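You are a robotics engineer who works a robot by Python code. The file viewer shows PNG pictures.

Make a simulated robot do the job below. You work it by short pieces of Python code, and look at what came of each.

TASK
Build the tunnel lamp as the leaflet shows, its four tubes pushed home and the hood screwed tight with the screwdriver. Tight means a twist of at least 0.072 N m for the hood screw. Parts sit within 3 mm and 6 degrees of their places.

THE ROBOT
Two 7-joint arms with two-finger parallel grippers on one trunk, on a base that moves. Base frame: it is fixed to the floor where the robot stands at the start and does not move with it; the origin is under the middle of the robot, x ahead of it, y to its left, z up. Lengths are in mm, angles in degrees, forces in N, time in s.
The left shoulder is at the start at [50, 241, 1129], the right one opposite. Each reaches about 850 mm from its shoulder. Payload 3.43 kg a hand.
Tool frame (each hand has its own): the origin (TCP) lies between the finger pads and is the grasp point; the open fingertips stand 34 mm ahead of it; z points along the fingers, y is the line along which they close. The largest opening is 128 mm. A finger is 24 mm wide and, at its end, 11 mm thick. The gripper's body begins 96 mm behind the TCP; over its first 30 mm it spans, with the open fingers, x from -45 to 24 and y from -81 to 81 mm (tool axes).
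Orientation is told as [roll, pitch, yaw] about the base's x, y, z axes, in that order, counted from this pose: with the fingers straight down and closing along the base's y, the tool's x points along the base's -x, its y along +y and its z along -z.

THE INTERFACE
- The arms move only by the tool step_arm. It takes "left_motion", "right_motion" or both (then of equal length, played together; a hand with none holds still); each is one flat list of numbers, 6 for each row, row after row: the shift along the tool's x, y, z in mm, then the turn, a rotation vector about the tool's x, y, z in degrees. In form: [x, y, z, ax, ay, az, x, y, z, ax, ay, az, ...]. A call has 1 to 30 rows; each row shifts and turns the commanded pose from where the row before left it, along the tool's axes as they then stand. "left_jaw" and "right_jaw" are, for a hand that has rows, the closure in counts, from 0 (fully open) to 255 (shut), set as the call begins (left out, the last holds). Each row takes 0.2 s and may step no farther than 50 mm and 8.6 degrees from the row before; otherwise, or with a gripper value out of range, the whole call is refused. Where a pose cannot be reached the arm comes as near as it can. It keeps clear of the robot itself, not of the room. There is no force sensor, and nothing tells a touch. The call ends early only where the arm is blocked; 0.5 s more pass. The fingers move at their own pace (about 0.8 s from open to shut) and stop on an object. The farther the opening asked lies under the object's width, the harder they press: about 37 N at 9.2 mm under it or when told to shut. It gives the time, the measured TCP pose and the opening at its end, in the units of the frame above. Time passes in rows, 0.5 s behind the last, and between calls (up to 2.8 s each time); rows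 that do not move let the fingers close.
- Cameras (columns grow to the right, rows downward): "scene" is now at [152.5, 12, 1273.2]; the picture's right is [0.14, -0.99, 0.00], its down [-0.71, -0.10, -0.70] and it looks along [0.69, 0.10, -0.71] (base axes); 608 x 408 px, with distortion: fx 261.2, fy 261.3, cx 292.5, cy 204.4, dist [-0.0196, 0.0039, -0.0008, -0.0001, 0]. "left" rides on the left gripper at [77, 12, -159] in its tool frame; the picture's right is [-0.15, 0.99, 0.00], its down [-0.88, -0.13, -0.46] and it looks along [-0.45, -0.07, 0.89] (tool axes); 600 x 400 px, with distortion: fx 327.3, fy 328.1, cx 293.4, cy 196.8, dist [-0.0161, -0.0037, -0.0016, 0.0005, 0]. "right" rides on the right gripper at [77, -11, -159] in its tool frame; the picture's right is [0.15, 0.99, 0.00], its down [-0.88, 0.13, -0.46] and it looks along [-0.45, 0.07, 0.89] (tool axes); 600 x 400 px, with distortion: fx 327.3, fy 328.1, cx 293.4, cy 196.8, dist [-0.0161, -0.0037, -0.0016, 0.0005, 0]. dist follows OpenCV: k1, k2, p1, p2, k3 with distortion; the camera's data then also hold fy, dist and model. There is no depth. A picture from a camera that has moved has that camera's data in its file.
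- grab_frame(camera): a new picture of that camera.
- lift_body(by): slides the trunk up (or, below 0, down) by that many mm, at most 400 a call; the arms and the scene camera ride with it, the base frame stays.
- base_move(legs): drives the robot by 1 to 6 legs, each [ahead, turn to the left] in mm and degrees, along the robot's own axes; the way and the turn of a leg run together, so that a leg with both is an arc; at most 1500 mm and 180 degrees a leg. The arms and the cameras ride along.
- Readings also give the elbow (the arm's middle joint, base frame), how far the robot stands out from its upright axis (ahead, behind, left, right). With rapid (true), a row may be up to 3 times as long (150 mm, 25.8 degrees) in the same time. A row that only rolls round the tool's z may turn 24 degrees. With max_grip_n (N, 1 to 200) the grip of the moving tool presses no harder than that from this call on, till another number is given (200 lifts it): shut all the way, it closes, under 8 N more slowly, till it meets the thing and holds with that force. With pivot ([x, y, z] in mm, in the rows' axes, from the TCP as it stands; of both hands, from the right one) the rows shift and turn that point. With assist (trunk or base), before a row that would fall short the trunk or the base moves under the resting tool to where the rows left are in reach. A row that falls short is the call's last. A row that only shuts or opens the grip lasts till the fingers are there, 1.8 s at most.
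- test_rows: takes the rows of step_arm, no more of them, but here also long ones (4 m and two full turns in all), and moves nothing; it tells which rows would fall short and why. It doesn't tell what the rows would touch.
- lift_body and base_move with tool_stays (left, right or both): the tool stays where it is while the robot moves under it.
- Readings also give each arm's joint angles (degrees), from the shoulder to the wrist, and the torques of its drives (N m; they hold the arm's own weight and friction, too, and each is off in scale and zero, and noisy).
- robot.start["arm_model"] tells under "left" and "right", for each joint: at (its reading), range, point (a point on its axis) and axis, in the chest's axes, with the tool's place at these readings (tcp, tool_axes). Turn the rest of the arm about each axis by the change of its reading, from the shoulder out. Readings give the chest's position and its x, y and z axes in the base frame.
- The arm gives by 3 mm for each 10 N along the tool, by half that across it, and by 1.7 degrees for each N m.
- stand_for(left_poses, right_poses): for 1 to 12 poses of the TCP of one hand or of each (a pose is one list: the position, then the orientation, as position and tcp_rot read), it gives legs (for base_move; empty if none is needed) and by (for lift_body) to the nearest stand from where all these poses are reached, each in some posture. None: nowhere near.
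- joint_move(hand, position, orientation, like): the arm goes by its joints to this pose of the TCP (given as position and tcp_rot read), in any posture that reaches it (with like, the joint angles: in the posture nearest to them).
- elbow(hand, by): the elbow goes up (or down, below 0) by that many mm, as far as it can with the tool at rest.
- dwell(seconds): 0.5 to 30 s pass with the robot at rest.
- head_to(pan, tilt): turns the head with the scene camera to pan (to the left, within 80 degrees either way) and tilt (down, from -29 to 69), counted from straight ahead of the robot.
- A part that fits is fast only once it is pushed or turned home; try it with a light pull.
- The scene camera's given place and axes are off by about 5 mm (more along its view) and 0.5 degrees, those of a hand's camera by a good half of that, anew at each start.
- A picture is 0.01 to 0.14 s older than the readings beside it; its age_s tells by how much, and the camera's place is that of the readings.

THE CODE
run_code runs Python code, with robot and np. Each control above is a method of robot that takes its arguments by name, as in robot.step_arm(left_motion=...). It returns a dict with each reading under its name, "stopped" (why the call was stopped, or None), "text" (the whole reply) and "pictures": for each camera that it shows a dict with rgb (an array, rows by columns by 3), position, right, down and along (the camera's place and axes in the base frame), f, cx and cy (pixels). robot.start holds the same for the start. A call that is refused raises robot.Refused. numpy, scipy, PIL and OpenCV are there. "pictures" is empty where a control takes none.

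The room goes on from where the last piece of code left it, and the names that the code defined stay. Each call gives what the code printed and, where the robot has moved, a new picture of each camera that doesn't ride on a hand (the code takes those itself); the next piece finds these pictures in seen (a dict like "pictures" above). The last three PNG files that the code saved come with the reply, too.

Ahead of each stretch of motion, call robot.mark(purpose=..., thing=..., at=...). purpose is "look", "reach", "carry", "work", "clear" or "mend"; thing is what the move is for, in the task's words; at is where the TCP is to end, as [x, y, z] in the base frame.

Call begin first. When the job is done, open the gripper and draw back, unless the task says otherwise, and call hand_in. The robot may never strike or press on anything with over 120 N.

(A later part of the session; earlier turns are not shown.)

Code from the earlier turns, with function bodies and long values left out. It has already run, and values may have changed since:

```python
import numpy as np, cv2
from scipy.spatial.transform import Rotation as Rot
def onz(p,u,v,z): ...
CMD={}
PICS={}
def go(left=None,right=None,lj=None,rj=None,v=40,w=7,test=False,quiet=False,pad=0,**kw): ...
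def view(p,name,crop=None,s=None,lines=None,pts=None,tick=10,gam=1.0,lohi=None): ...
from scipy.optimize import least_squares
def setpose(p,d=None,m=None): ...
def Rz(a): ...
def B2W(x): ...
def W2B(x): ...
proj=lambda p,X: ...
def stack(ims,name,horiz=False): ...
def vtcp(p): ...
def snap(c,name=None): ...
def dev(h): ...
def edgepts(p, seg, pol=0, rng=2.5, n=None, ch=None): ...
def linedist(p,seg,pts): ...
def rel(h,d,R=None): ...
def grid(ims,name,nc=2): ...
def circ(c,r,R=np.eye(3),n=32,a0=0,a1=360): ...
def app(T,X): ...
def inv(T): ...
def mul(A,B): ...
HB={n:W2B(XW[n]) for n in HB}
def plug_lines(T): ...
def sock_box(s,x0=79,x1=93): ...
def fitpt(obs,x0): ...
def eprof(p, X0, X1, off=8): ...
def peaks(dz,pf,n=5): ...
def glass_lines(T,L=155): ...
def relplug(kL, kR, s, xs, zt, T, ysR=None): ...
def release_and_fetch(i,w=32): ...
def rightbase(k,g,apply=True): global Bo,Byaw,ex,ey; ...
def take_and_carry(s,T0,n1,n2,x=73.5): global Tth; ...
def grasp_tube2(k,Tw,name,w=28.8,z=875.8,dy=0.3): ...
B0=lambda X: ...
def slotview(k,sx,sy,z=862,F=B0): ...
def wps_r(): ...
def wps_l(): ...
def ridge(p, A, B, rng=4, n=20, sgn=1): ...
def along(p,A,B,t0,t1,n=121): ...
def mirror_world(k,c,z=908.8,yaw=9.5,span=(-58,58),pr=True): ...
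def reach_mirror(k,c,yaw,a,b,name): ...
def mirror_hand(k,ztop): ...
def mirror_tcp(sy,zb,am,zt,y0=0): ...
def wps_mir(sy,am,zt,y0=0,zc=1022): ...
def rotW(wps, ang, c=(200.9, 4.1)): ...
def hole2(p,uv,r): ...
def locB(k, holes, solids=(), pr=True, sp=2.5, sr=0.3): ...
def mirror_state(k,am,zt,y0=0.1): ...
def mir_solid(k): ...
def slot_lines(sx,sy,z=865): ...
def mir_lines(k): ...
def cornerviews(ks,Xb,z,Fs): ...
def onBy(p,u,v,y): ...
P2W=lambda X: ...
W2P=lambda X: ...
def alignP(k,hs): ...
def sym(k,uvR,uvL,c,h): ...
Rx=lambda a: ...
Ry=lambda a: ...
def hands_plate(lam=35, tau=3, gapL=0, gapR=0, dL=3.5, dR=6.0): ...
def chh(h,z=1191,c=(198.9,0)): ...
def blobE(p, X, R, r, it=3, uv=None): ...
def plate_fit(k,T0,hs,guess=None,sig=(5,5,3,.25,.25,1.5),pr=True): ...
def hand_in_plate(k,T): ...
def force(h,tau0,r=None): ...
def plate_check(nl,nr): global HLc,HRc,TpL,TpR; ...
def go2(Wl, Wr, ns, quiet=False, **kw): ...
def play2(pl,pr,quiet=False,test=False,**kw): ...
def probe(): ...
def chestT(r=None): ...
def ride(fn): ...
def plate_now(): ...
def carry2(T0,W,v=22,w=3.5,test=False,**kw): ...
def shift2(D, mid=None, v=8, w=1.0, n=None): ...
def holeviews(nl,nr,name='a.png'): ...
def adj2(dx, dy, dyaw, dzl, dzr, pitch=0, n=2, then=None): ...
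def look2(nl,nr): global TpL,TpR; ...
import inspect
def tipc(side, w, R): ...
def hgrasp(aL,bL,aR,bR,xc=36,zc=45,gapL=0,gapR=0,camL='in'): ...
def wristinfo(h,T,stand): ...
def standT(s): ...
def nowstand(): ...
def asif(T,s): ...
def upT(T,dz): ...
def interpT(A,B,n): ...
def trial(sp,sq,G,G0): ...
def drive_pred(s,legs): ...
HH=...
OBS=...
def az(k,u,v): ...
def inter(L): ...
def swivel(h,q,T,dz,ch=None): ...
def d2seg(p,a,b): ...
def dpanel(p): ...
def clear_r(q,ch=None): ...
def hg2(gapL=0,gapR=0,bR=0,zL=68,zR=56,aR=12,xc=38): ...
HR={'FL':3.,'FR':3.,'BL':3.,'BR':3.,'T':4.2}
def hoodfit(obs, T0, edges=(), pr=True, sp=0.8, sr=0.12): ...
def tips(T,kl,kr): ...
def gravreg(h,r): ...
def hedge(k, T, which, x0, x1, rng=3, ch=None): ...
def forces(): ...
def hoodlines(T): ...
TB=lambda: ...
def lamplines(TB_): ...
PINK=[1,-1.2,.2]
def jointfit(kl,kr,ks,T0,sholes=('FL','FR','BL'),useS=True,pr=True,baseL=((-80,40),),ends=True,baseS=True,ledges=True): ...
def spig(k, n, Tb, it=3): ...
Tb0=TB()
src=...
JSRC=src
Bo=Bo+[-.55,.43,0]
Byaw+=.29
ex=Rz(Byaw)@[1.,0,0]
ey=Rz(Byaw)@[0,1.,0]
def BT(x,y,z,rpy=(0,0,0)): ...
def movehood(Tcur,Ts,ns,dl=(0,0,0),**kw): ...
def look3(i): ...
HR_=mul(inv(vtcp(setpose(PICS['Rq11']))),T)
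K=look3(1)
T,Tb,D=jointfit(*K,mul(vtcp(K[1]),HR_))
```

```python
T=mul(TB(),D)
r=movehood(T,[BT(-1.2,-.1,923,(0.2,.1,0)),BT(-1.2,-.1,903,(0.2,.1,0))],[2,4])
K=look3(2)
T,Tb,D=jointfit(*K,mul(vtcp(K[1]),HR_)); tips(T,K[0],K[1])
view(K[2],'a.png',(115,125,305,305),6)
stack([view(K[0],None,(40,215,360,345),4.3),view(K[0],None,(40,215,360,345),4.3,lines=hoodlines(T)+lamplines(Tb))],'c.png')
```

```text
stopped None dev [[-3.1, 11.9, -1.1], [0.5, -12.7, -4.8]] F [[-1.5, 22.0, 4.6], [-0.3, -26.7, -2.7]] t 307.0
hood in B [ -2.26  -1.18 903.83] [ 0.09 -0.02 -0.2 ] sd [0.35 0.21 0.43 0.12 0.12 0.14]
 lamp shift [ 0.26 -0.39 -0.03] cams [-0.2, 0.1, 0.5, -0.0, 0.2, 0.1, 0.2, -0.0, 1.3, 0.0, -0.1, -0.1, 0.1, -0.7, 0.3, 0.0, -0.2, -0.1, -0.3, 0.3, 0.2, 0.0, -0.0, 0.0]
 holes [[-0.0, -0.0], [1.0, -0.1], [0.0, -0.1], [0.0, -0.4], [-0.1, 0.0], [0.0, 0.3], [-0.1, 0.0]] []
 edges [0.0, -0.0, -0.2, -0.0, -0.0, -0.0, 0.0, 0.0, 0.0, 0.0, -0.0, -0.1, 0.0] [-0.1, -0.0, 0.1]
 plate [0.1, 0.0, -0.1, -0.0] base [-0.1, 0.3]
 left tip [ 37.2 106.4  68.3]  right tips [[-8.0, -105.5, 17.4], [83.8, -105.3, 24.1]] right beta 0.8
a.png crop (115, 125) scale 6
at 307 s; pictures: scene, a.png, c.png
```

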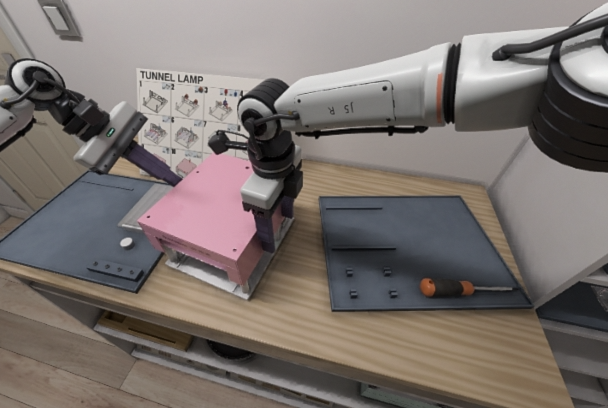

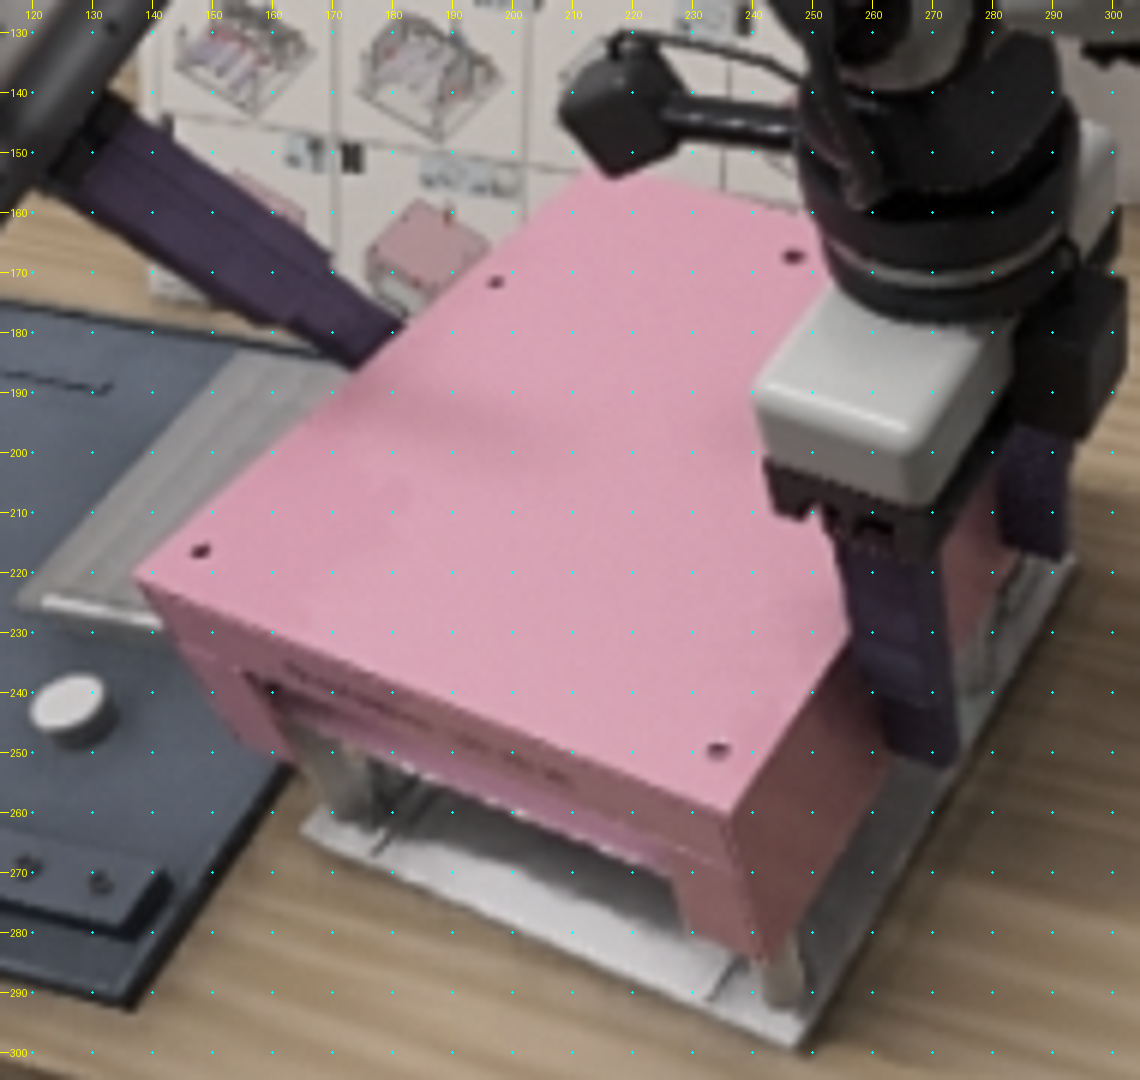

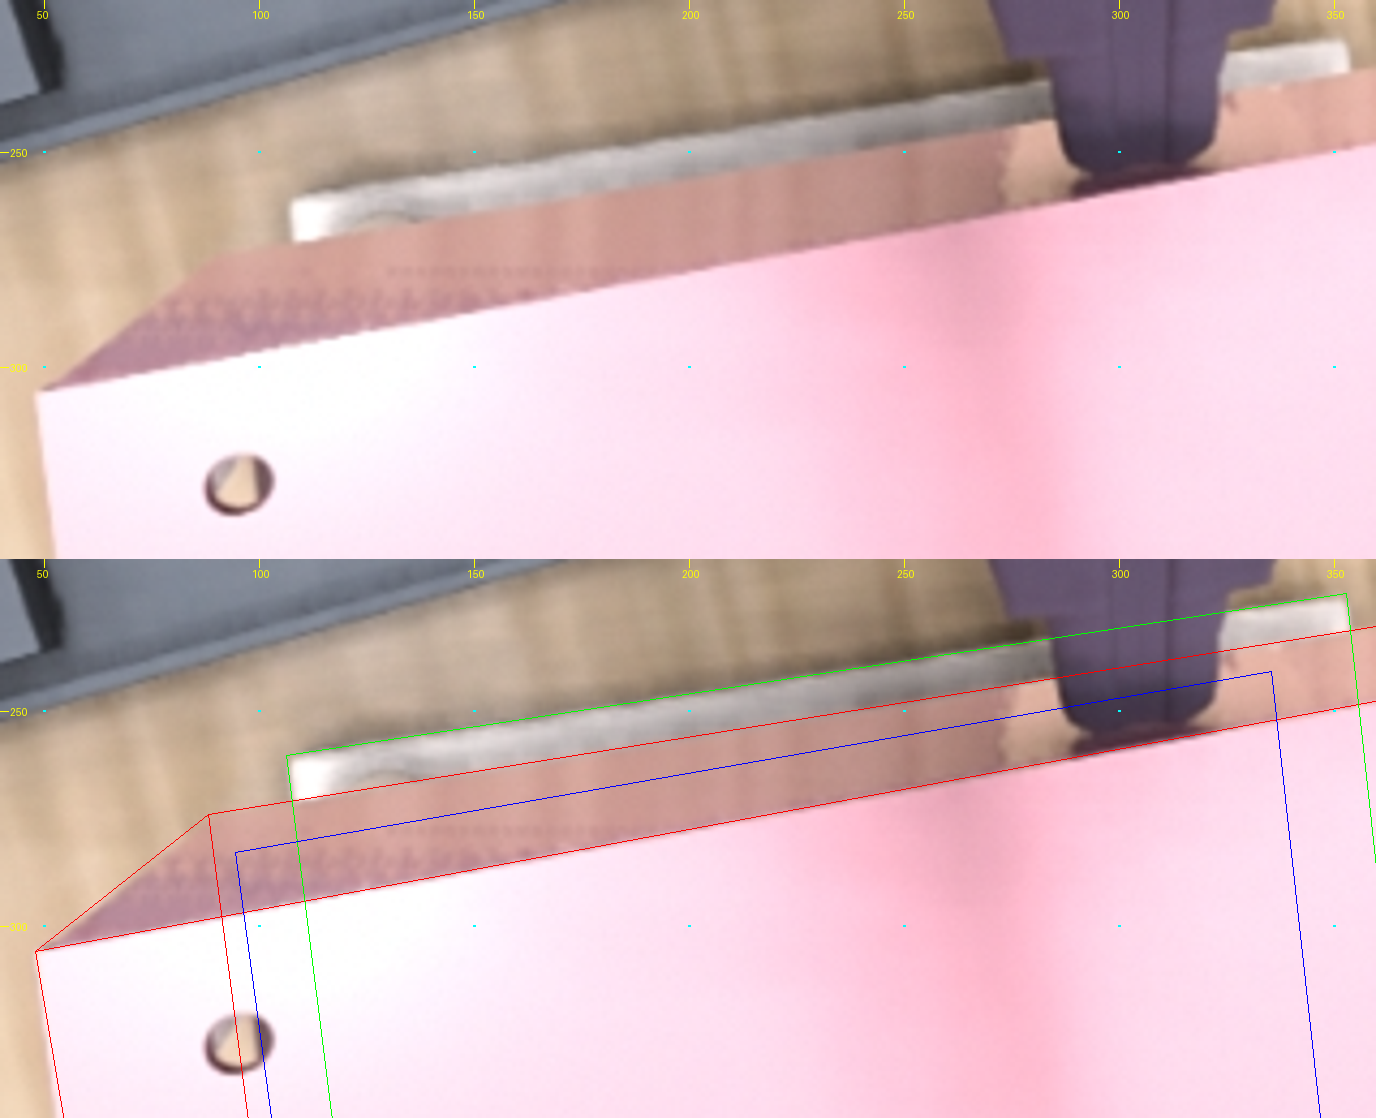

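```python
T=mul(TB(),D)
r=movehood(T,[BT(-.5,-.1,896,(0.05,0,-.1)),BT(-.4,-.1,862,(0.05,0,-.1))],[2,6])
K=look3(3)
T,Tb,D=jointfit(*K,mul(vtcp(K[1]),HR_),baseS=False,ends=False); tips(T,K[0],K[1])
view(K[2],'a.png',(125,145,305,305),6,lines=hoodlines(T)[:1],pts=[app(Tb,[128.3,0,936])])
stack([view(K[0],None,(40,200,400,345),3.8),view(K[0],None,(40,200,400,345),3.8,lines=hoodlines(T)+lamplines(Tb))],'c.png')
```

```text
stopped None dev [[-2.7, 13.6, 0.3], [2.4, -10.4, -5.3]] F [[-0.9, 20.5, 3.4], [0.2, -24.3, -2.3]] t 309.2
hood in B [ -0.     1.01 860.39] [ 2.02  1.27 -0.45] sd [1.88 0.3  1.59 0.42 0.18 0.16]
 lamp shift [ 1.01 -0.22 -0.05] cams [-1.3, 3.7, 1.1, -0.7, -0.1, 0.0, 0.6, -2.3, -5.1, -0.3, -0.0, -0.0, 1.9, -0.2, 4.2, 0.3, 0.4, -0.7, 0.0, -0.5, 0.2, 0.0, 0.0, -0.2]
 holes [[-0.4, 0.1], [-1.7, -0.2], [0.0, -0.1], [-0.0, -1.1], [-0.1, -0.4], [0.9, 0.9], [-0.0, 0.2]] []
 edges [0.1, 0.4, 0.6, 0.0, 0.0, 0.0, 0.1, 0.4, -0.2, 0.1, 0.2, -0.1, 0.0] [-0.1]
 plate [-0.0, 0.2, -0.2, 0.1] base []
 left tip [ 31.2 109.6  68.2]  right tips [[-7.4, -107.7, 17.8], [84.1, -106.3, 26.3]] right beta -1.2
a.png crop (125, 145) scale 6
at 309 s; pictures: scene, a.png, c.png
```

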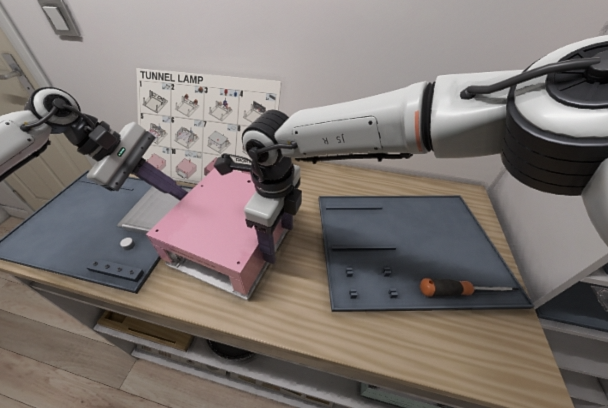

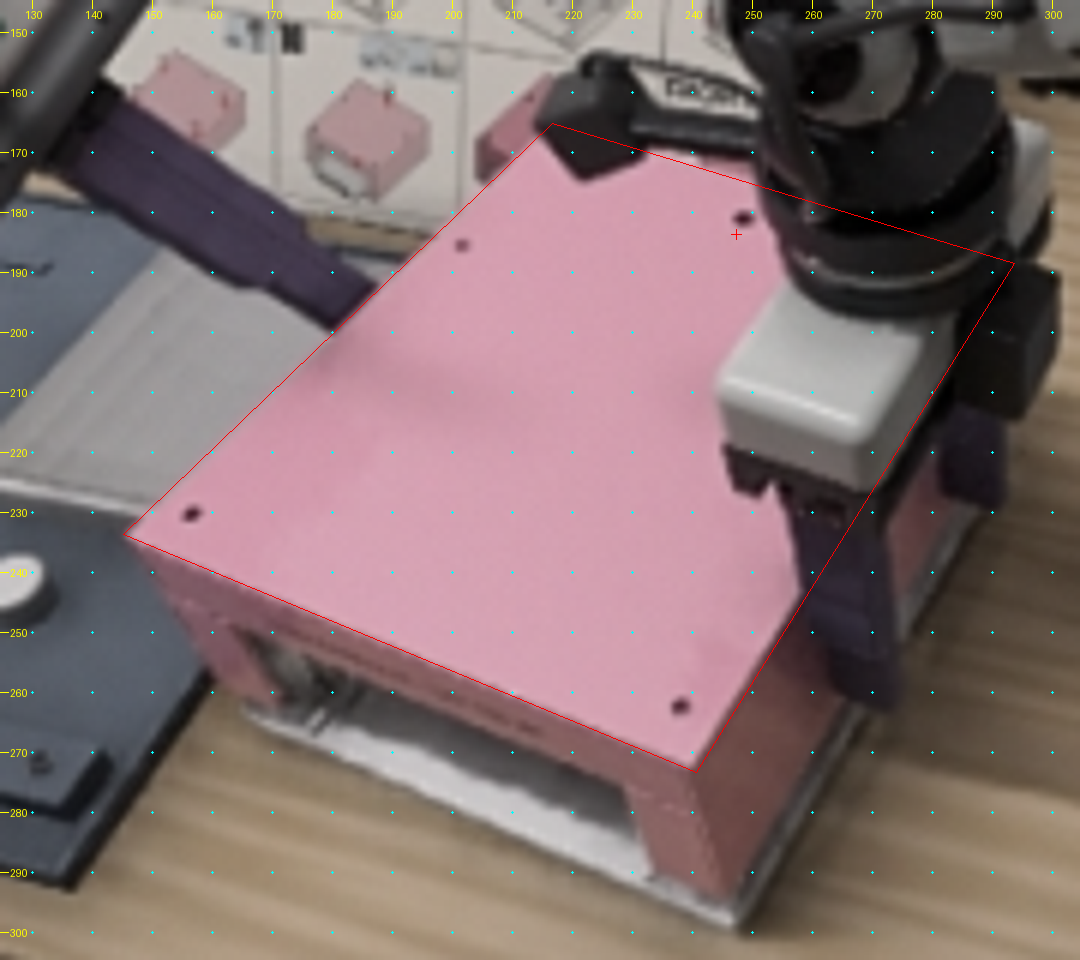

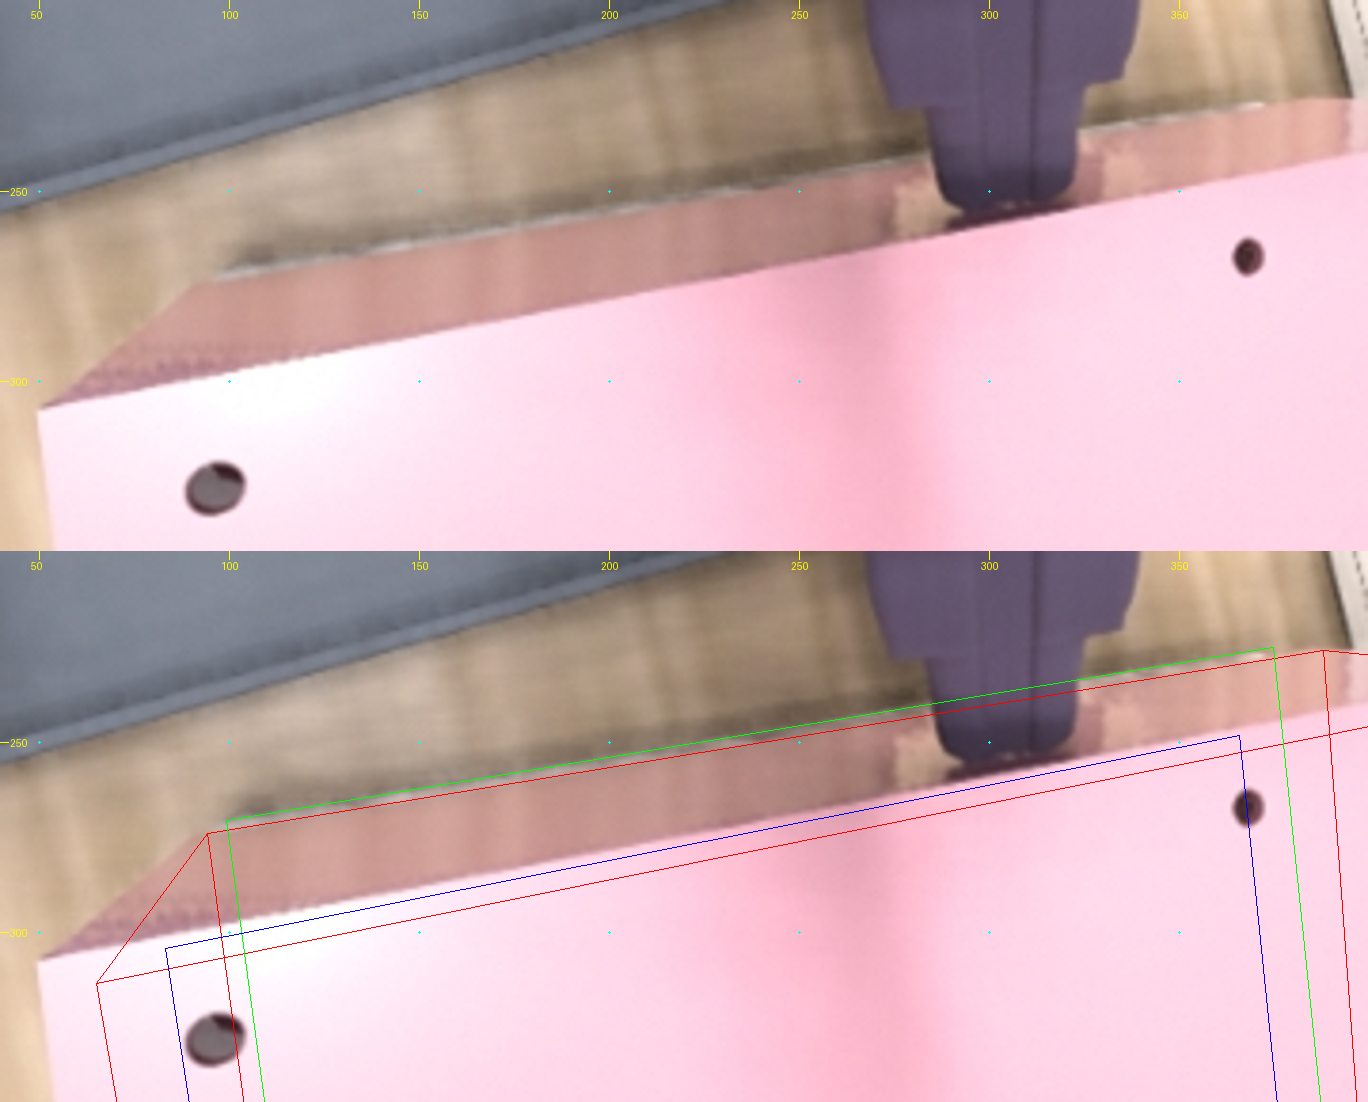

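```python
src=JSRC.replace(",(ks,[[152.4,100,83],[152.4,30,83]],0,PINK)]","]").replace("for n in ('BL','T')}","for n in ('FL','BL','T')}").replace("x[6:9]/[3,3,.7]","x[6:9]/[.4,.4,.08]").replace("SE=[[[-87.6,98,z],[-87.6,-98,z]],[[-80,-104.8,z],[140,-104.8,z]]]","SE=[[[-87.6,60,z],[-87.6,-60,z]]]").replace("def jointfit","def jointfit2")
exec(src)
T,Tb,D=jointfit2(*K,mul(vtcp(setpose(PICS[K[1]])),HR_),sholes=('FL','FR','BL','T'),baseL=(),ends=False,ledges=False); tips(T,K[0],K[1])
print('timer hole in B',app(D,[128.5,0,80.5]).round(2))
# timer shaft from older pictures
obs=[]
for k,uv in (('Lq2',(384.2,230.6)),):
    p=PICS[k]; setpose(p)
    U={'pFR':np.array([120.4,374.6]),'pBR':np.array([345.5,347.9])}
    s=least_squares(lambda x:np.concatenate([(proj(setpose(p,x),B2W(HB[n]))[0]-uv_)/.2 for n,uv_ in U.items()]+[x/([2]*3+[.15]*3)]),np.zeros(6)); setpose(p,s.x); obs.append((p,)+uv)
    print('shaft foot',[W2B(onz(p,352.0,246.0,z)).round(1) for z in (884,888,892)],'top',[W2B(onz(p,*uv,z)).round(1) for z in (934,936,938,940)])
stack([view('Lq2',None,(340,215,400,265),10,lines=[B2W([[128.3,0,888],[128.3,0,936]])]),view(K[0],None,(430,365,480,400),12),view('S25',None,(240,175,265,205),16,lines=[B2W([[128.3,0,888],[128.3,0,936]])])],'a.png',True)
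```

```text
hood in B [ -0.36   1.05 861.67] [0.39 0.23 0.04] sd [0.56 1.04 0.76 0.21 0.13 0.14]
 lamp shift [-0.05  0.03 -0.02] cams [0.2, 0.5, 0.2, -0.3, -0.1, 0.2, 0.0, -0.7, -1.0, 0.0, -0.0, -0.1, 1.2, -0.8, 2.2, 0.1, 0.1, -0.1, -0.2, 0.1, 0.2, 0.0, 0.0, 0.0]
 holes [[0.8, 0.1], [-6.9, -4.6], [-0.3, -0.0], [-0.0, 0.1], [0.0, -0.3], [-0.2, -0.1], [0.1, 0.1], [-0.1, -0.0], [0.1, 0.1]] []
 edges [0.0, -0.1, 0.3, -0.1, -0.0, -0.0, 0.1, 0.0, 0.0, 0.0, -0.0] []
 plate [0.0, 0.1, -0.1, 0.0] base [-0.0]
 left tip [ 36.6 106.1  68. ]  right tips [[-8.0, -105.7, 17.4], [83.8, -105.5, 24.2]] right beta 0.6
timer hole in B [128.47   0.6  941.65]
shaft foot [array([138.4,   3.7, 884. ]), array([134.3,   2. , 888. ]), array([130.2,   0.3, 892. ])] top [array([132.5,   1.5, 934. ]), array([130. ,   0.5, 936. ]), array([127.4,  -0.6, 938. ]), array([124.9,  -1.6, 940. ])]
at 309 s; pictures: a.png
```

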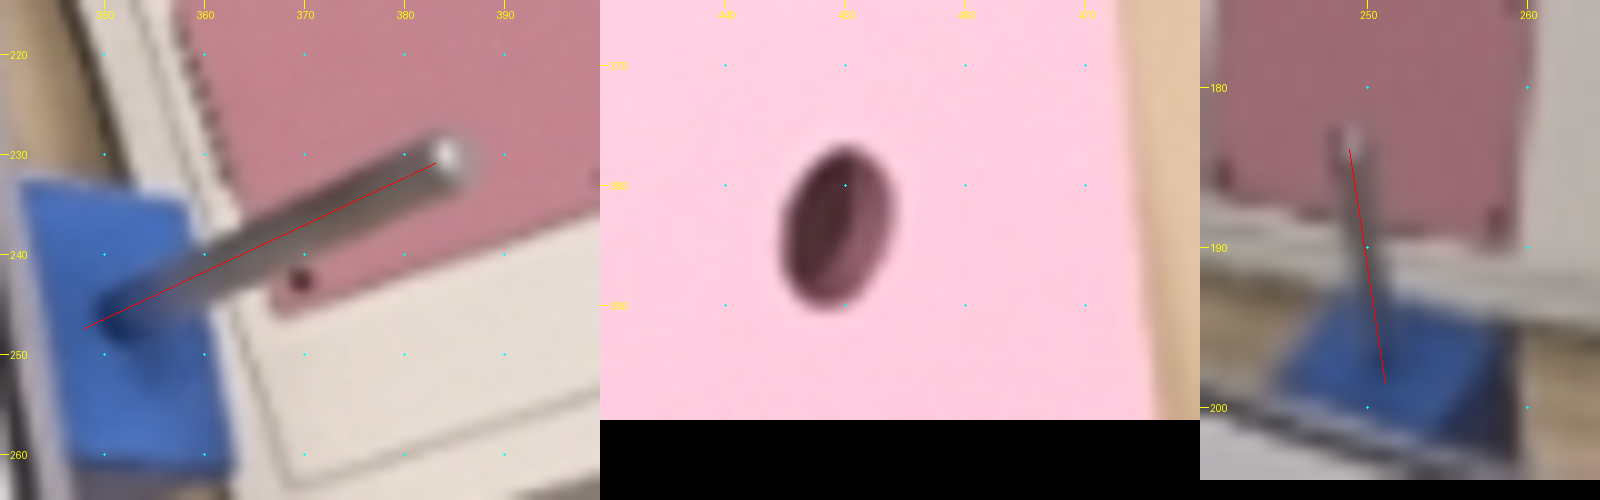

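```python
T=mul(TB(),D)
r=movehood(T,[BT(-.3,.4,858,(0.3,.15,0)),BT(-.3,.4,848.5,(0.3,.15,0))],[2,3])
K=look3(4)
Tr=mul(vtcp(K[1]),HR_); print(W2B(Tr[0]).round(1),Rot.from_matrix(Rz(-Byaw)@Tr[1]).as_euler('xyz',degrees=True).round(2))
view(K[2],'a.png',(135,155,305,305),6)
stack([view(K[0],None,(40,200,500,400),3),view(K[0],None,(425,360,485,400),10)],'c.png')
```

```text
stopped None dev [[-2.0, 12.5, 0.1], [1.0, -11.7, -4.8]] F [[-1.3, 20.5, 4.0], [0.1, -24.1, -2.5]] t 310.5
[  0.9  -0.9 846.7] [-0.01  0.06 -0.18]
a.png crop (135, 155) scale 6
at 311 s; pictures: scene, a.png, c.png
```

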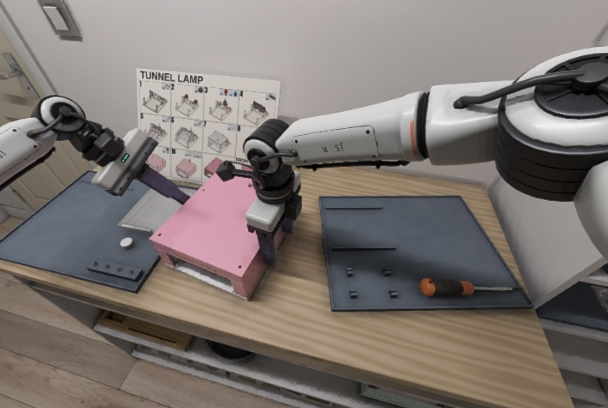

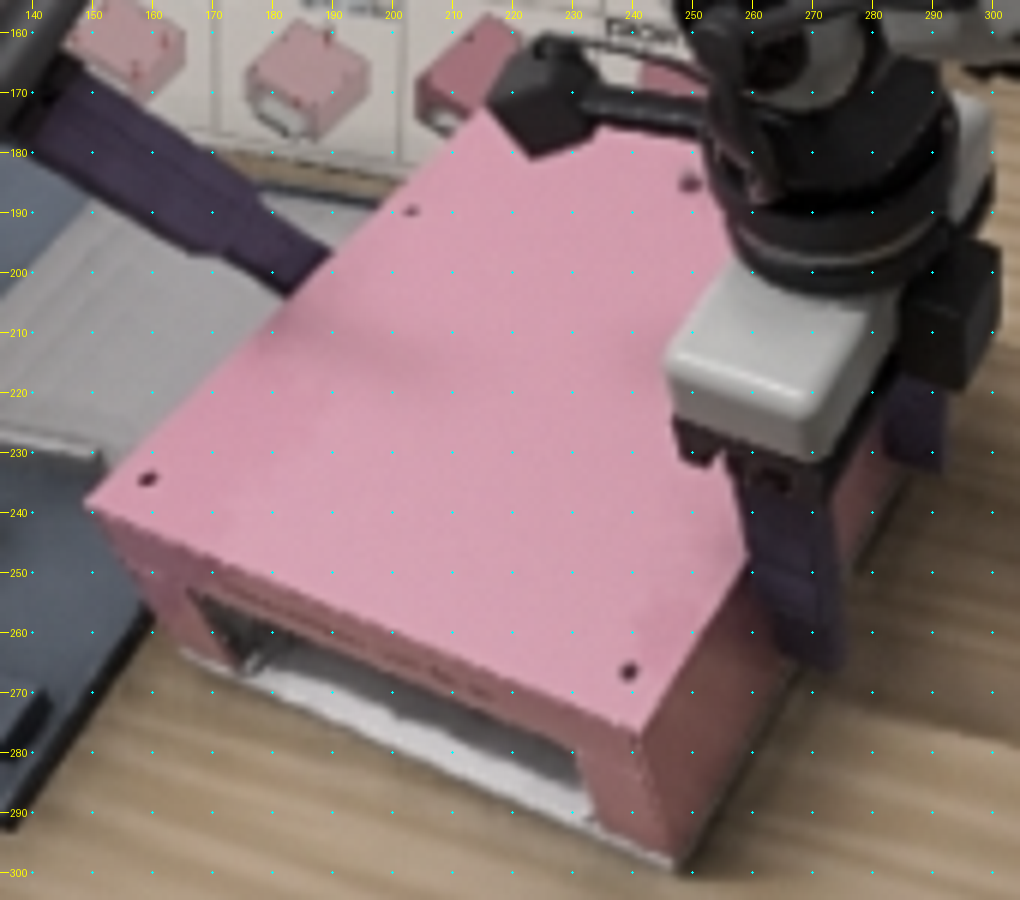

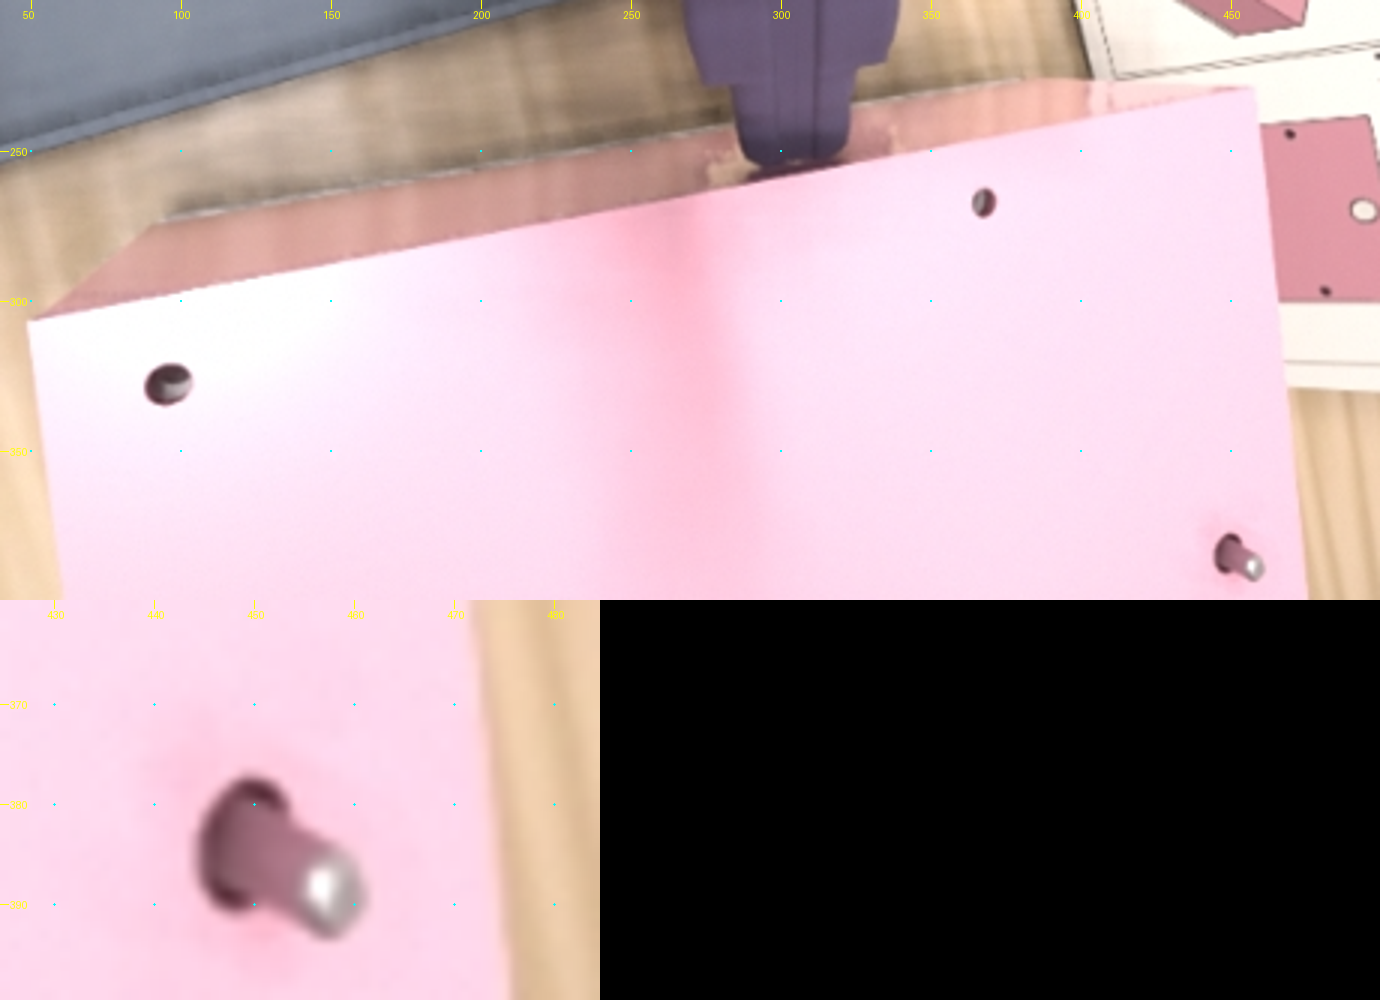

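```python
r=movehood(Tr,[upT(Tr,-9)],[3])
K=look3(5)
Tr=mul(vtcp(K[1]),HR_); print(W2B(Tr[0]).round(1),Rot.from_matrix(Rz(-Byaw)@Tr[1]).as_euler('xyz',degrees=True).round(2))
def holezoom(k,T,names,s=14,r=14,zsp=None):
    ims=[]
    for n in names:
        X=app(T,HH[n]); u,v=proj(PICS[k],X)[0]
        ims.append(view(k,None,(u-r,v-r,u+r,v+r),s,gam=.75))
    return ims
view(K[2],'a.png',(135,155,305,305),6)
grid(holezoom(K[0],Tr,('FL','BL','T'))+holezoom(K[1],Tr,('FR','BR'),r=16,s=12),'c.png',3)
```

```text
stopped None dev [[-3.0, 12.7, 1.5], [1.1, -11.6, -0.4]] F [[-0.5, 21.0, 4.1], [-2.4, -28.0, 8.9]] t 311.4
[  0.   0. 844.] [ 0.03 -0.11 -0.1 ]
a.png crop (135, 155) scale 6
at 311 s; pictures: scene, a.png, c.png
```

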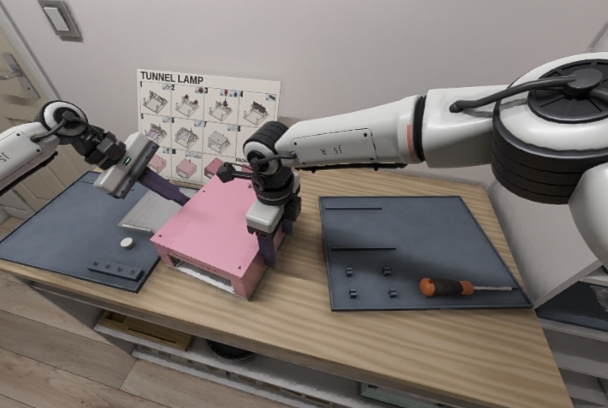

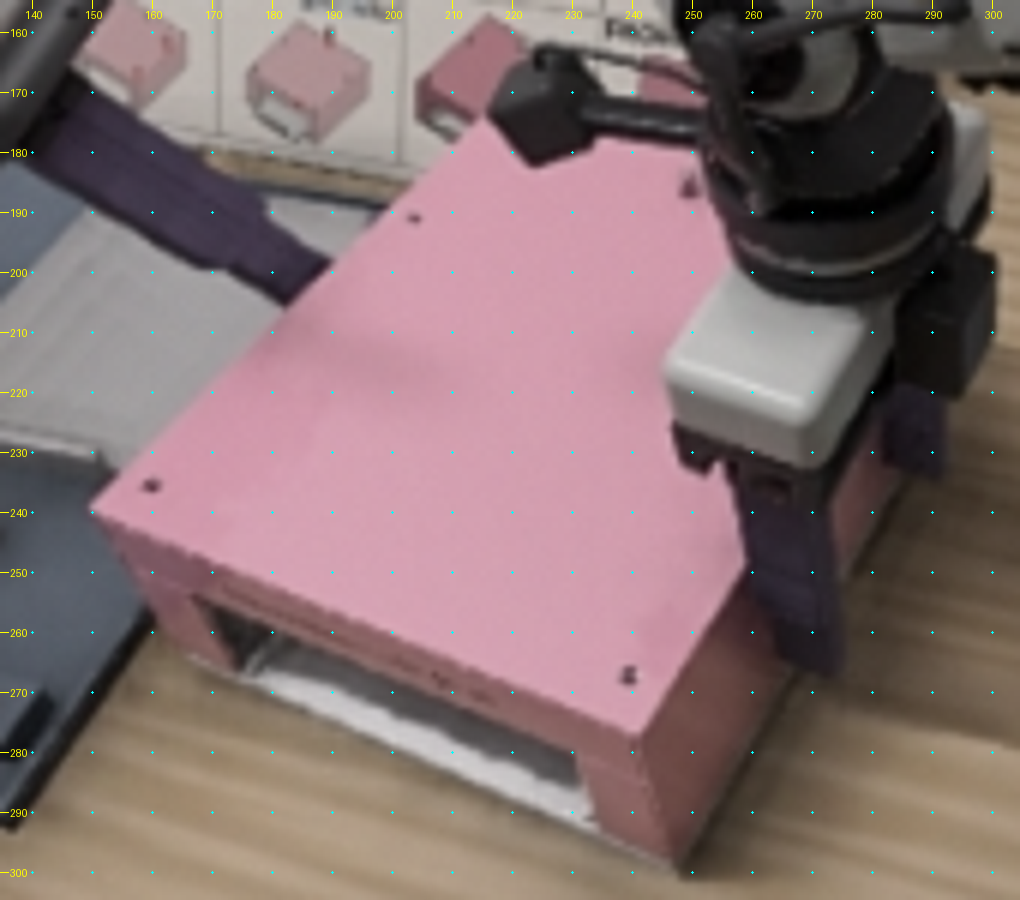

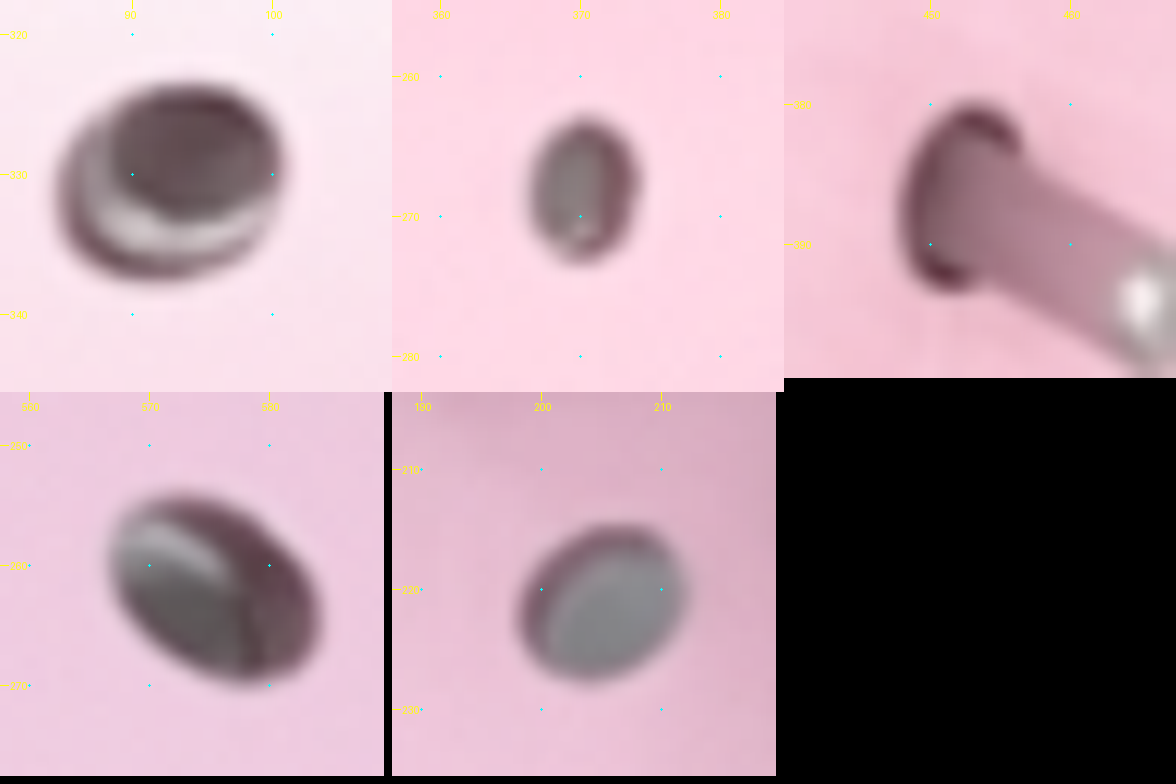

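```python
Wl=[rel('left',ey*12.8-ex*2+[0,0,0]),rel('left',ey*18-ex*2+[0,0,2])]
Wr=[rel('right',-ey*11.3+[0,0,0.5]),rel('right',-ey*17+[0,0,2.5])]
robot.mark(purpose='clear',thing='hood',at=Wr[-1][0].tolist())
r=go2(Wl,Wr,[5,2])
K=look3(6)
Th=BT(0,0,844)
view(K[2],'a.png',(135,155,305,305),6)
grid(holezoom(K[0],Th,('FL','BL','T'))+holezoom(K[1],Th,('FR','BR'),r=16,s=12),'c.png',3)
```

```text
left pos [700.6 194.5 930.9] rot [-23.3  27.8  65.4] w 0.0 | meas-cmd [-2.59  1.19 -0.58] [-0.08 -0.41  0.4 ] 
   q [56.2, 58.5, -50.2, 74.4, -76.8, 79.3, -102.7] tau [10.75, 4.81, 6.35, 2.58, 0.37, -0.13, 0.07]
right pos [646.6 -60.7 895. ] rot [   4.3    2.2 -103.3] w 79.6 | meas-cmd [ 0.24 -0.44 -1.52] [ 0.13 -0.27  0.15] 
   q [102.8, -9.4, -120.8, 69.3, -68.9, 62.8, -4.0] tau [14.92, 1.91, 4.85, -1.98, -0.1, 0.09, -0.09]
t 313.2 stopped None chest [168.3, -154.1, 1190.8]
a.png crop (135, 155) scale 6
at 313 s; pictures: scene, a.png, c.png
```

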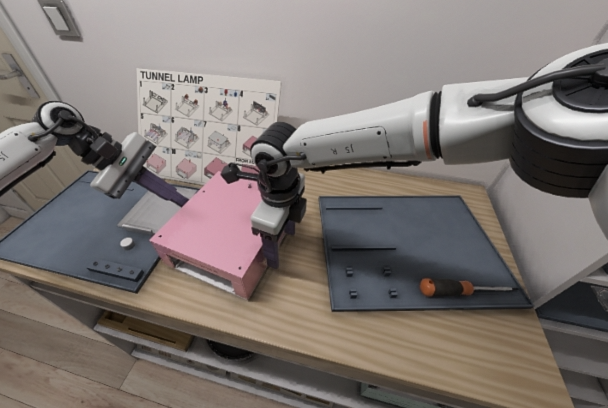

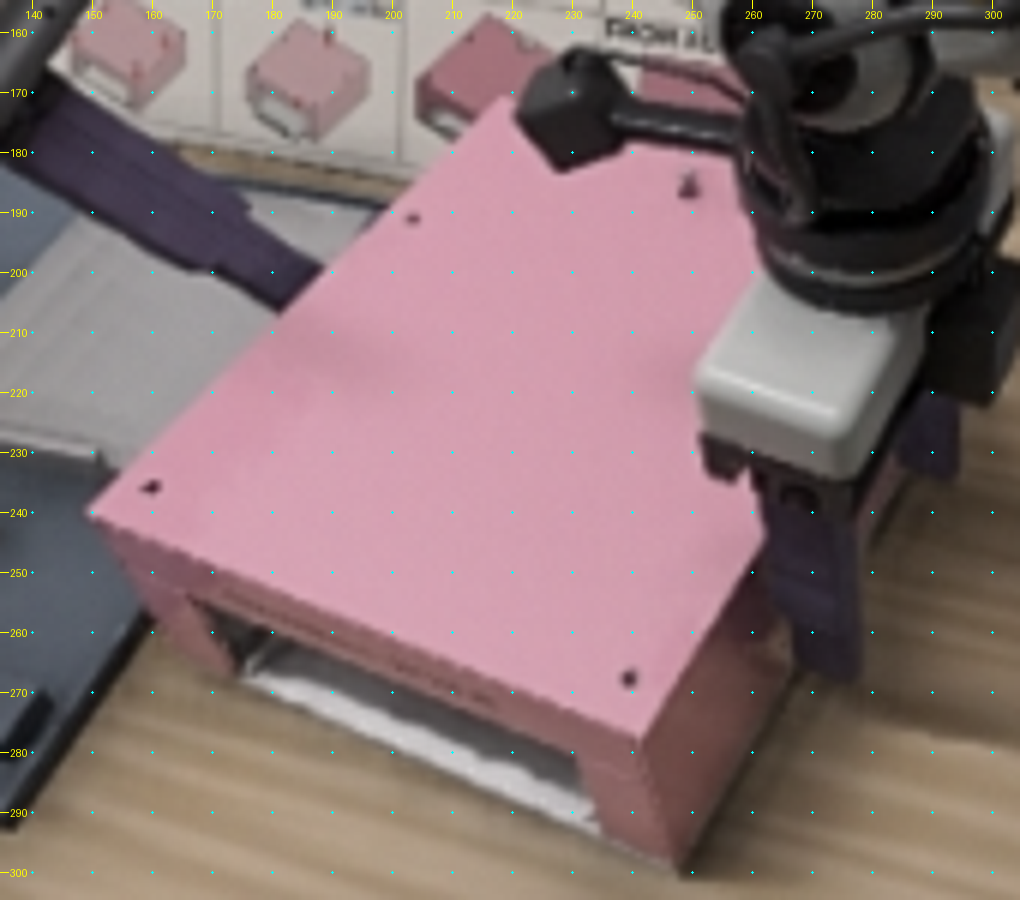

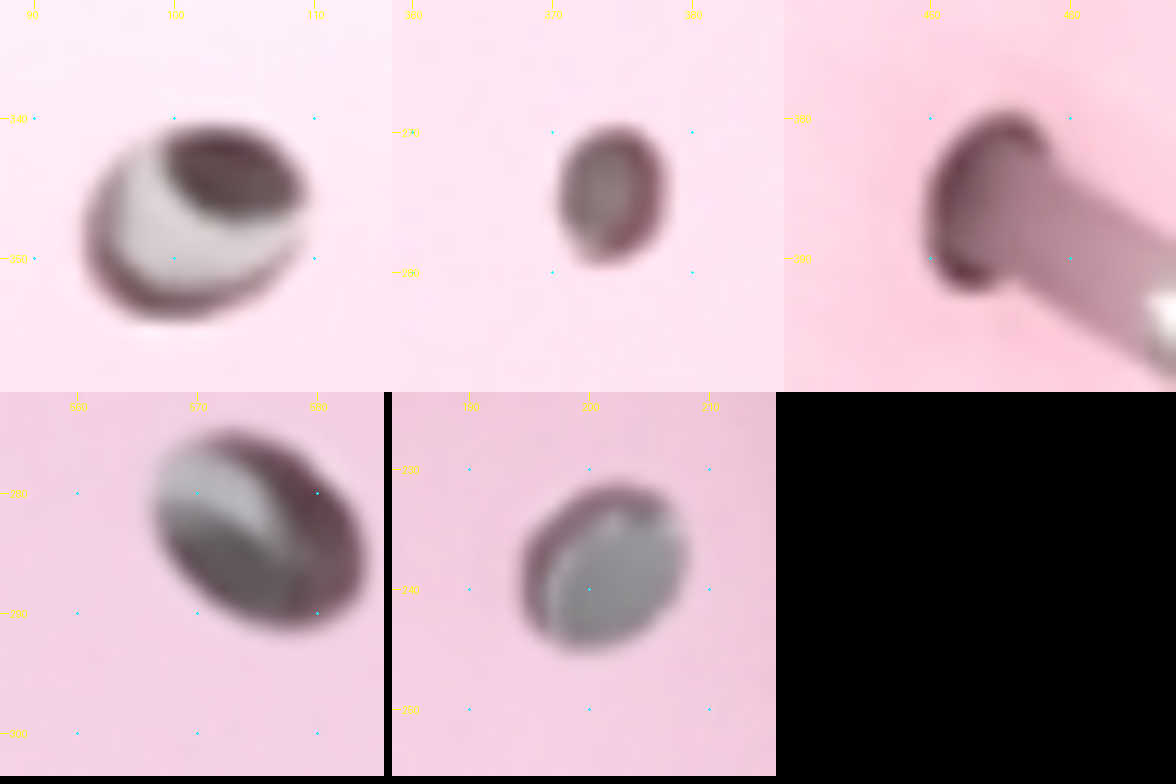

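```python
def holeoff(k,n,T,off,s=18,r=12,uv=None):
    # draws the hood's hole (top and underside) and the spigot's hole shifted by off (B axes)
    p=PICS[k]; X=app(T,HH[n]); c=blobE(p,X,T[1],3.0,uv=uv); X=onz(p,*c,X[2]) if uv is None else onz(p,*uv,X[2])
    u,v=proj(p,X)[0]
    return view(k,None,(u-r,v-r,u+r,v+r),s,gam=.9,lines=[circ(X,3.0),(circ(X-[0,0,2.5],3.0),(0,0,255)),(circ(X-[0,0,2.6]+Rz(Byaw)@[off[0],off[1],0],2.75),(0,255,0))])
for k in K: setpose(PICS[k])
grid([holeoff(K[0],'FL',Th,(1.0,1.7),uv=(101.6,347.5)),holeoff(K[0],'BL',Th,(1.0,.3),uv=(374.2,274.5)),holeoff(K[1],'FR',Th,(-.7,1.7),uv=(575.1,283.2)),holeoff(K[1],'BR',Th,(-.7,.3),uv=(201.3,238.3))],'a.png',2)
```

```text
at 313 s; pictures: a.png
```

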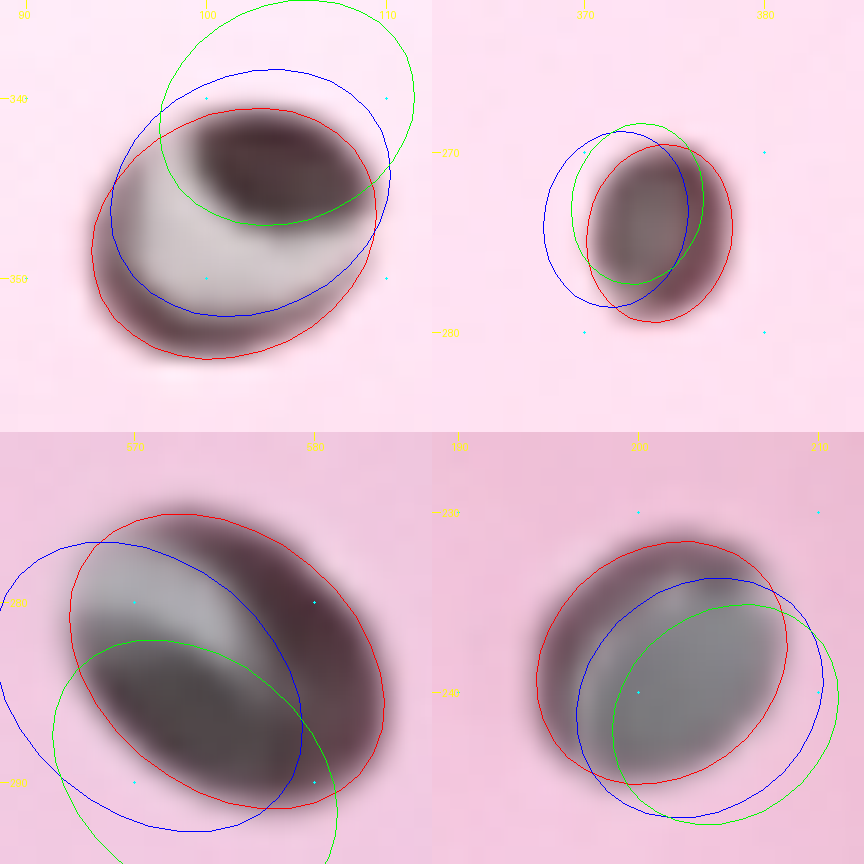

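```python
def hoodR(k,T0,holes,segs):
    # hood pose (x, y, yaw and z) in the right camera's own world
    p=PICS[k]; setpose(p); U={n:blobE(p,app(T0,HH[n]),T0[1],HR[n],uv=uv) for n,uv in holes.items()}; x=np.zeros(4)
    mk=lambda x:(T0[0]+x[:3],Rz(x[3])@T0[1])
    for rg in (5,1.5):
        E=[edgepts(p,app(mk(x),s),0,rg,ch=PINK) for s in segs]
        x=least_squares(lambda x:np.concatenate([(proj(p,app(mk(x),HH[n]))[0]-uv)/.6 for n,uv in U.items()]+[linedist(p,app(mk(x),s),P_)/.3*min(1,np.sqrt(4/len(P_))) for s,P_ in zip(segs,E)]+[x/[9,9,1,3]]),x,loss='soft_l1').x
    T=mk(x); print('hood',W2B(T[0]).round(2),round(np.degrees(np.arctan2(T[1][1,0],T[1][0,0]))-Byaw,2),'tips',app(mul(inv(T),vtcp(p)),[[12,-46,30],[12,46,30]]).round(2).tolist()); return T
Tq=hoodR(K[1],BT(-.4,-1,844,(0,0,.6)),{'FR':(575.1,283.2),'BR':(201.3,238.3)},[[[-70,-105,83],[-30,-105,83]],[[5,-105,83],[65,-105,83]],[[105,-105,83],[148,-105,83]],[[152.4,-100,83],[152.4,-55,83]]])
Tt=vtcp(K[1]); tip=app(Tt,[12,-46,30]); tH=app(inv(Tq),tip)
def shiftR(dB,yaw=0):
    p,R=CMD['right']; return (tip+Rz(yaw)@(p-tip)+Tq[1]@np.array(dB,float),Rz(yaw)@R)
gap=-105.4-tH[1]; print('gap',gap)
W=[shiftR([-30,0,4],-1.2),shiftR([-65,gap-3,8],-2.5)+(14,),shiftR([-65,gap+.6,8],-2.5)+(2,)]
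r=go(right=W,v=20,test=True)
if 'every row' in r['text']:
    robot.mark(purpose='work',thing='hood',at=W[-1][0].tolist())
    r=go(right=W,v=20)
    K=look3(7)
    view(K[1],'a.png',s=2)
    grid(holezoom(K[0],Th,('FL','BL','T'))+holezoom(K[1],Th,('FR','BR'),r=16,s=12),'c.png',3)
```

```text
hood [ -2.12  -1.27 845.27] 0.47 tips [[-7.88, -111.24, 19.05], [83.88, -111.08, 25.66]]
gap 5.840861068384626
8 every row is in reach
right pos [584.  -41.5 901.5] rot [   4.     1.9 -105.8] w 79.6 | meas-cmd [ 0.33 -0.82 -3.02] [-0.09  0.1   0.16] 
   q [108.0, -12.0, -120.7, 80.3, -68.5, 60.0, 10.0] tau [13.48, 2.74, 5.31, -1.72, -0.09, -0.02, -0.09]
t 315.0 stopped None chest [168.3, -154.3, 1192.4]
a.png crop (0, 0) scale 2
at 315 s; pictures: scene, a.png, c.png
```

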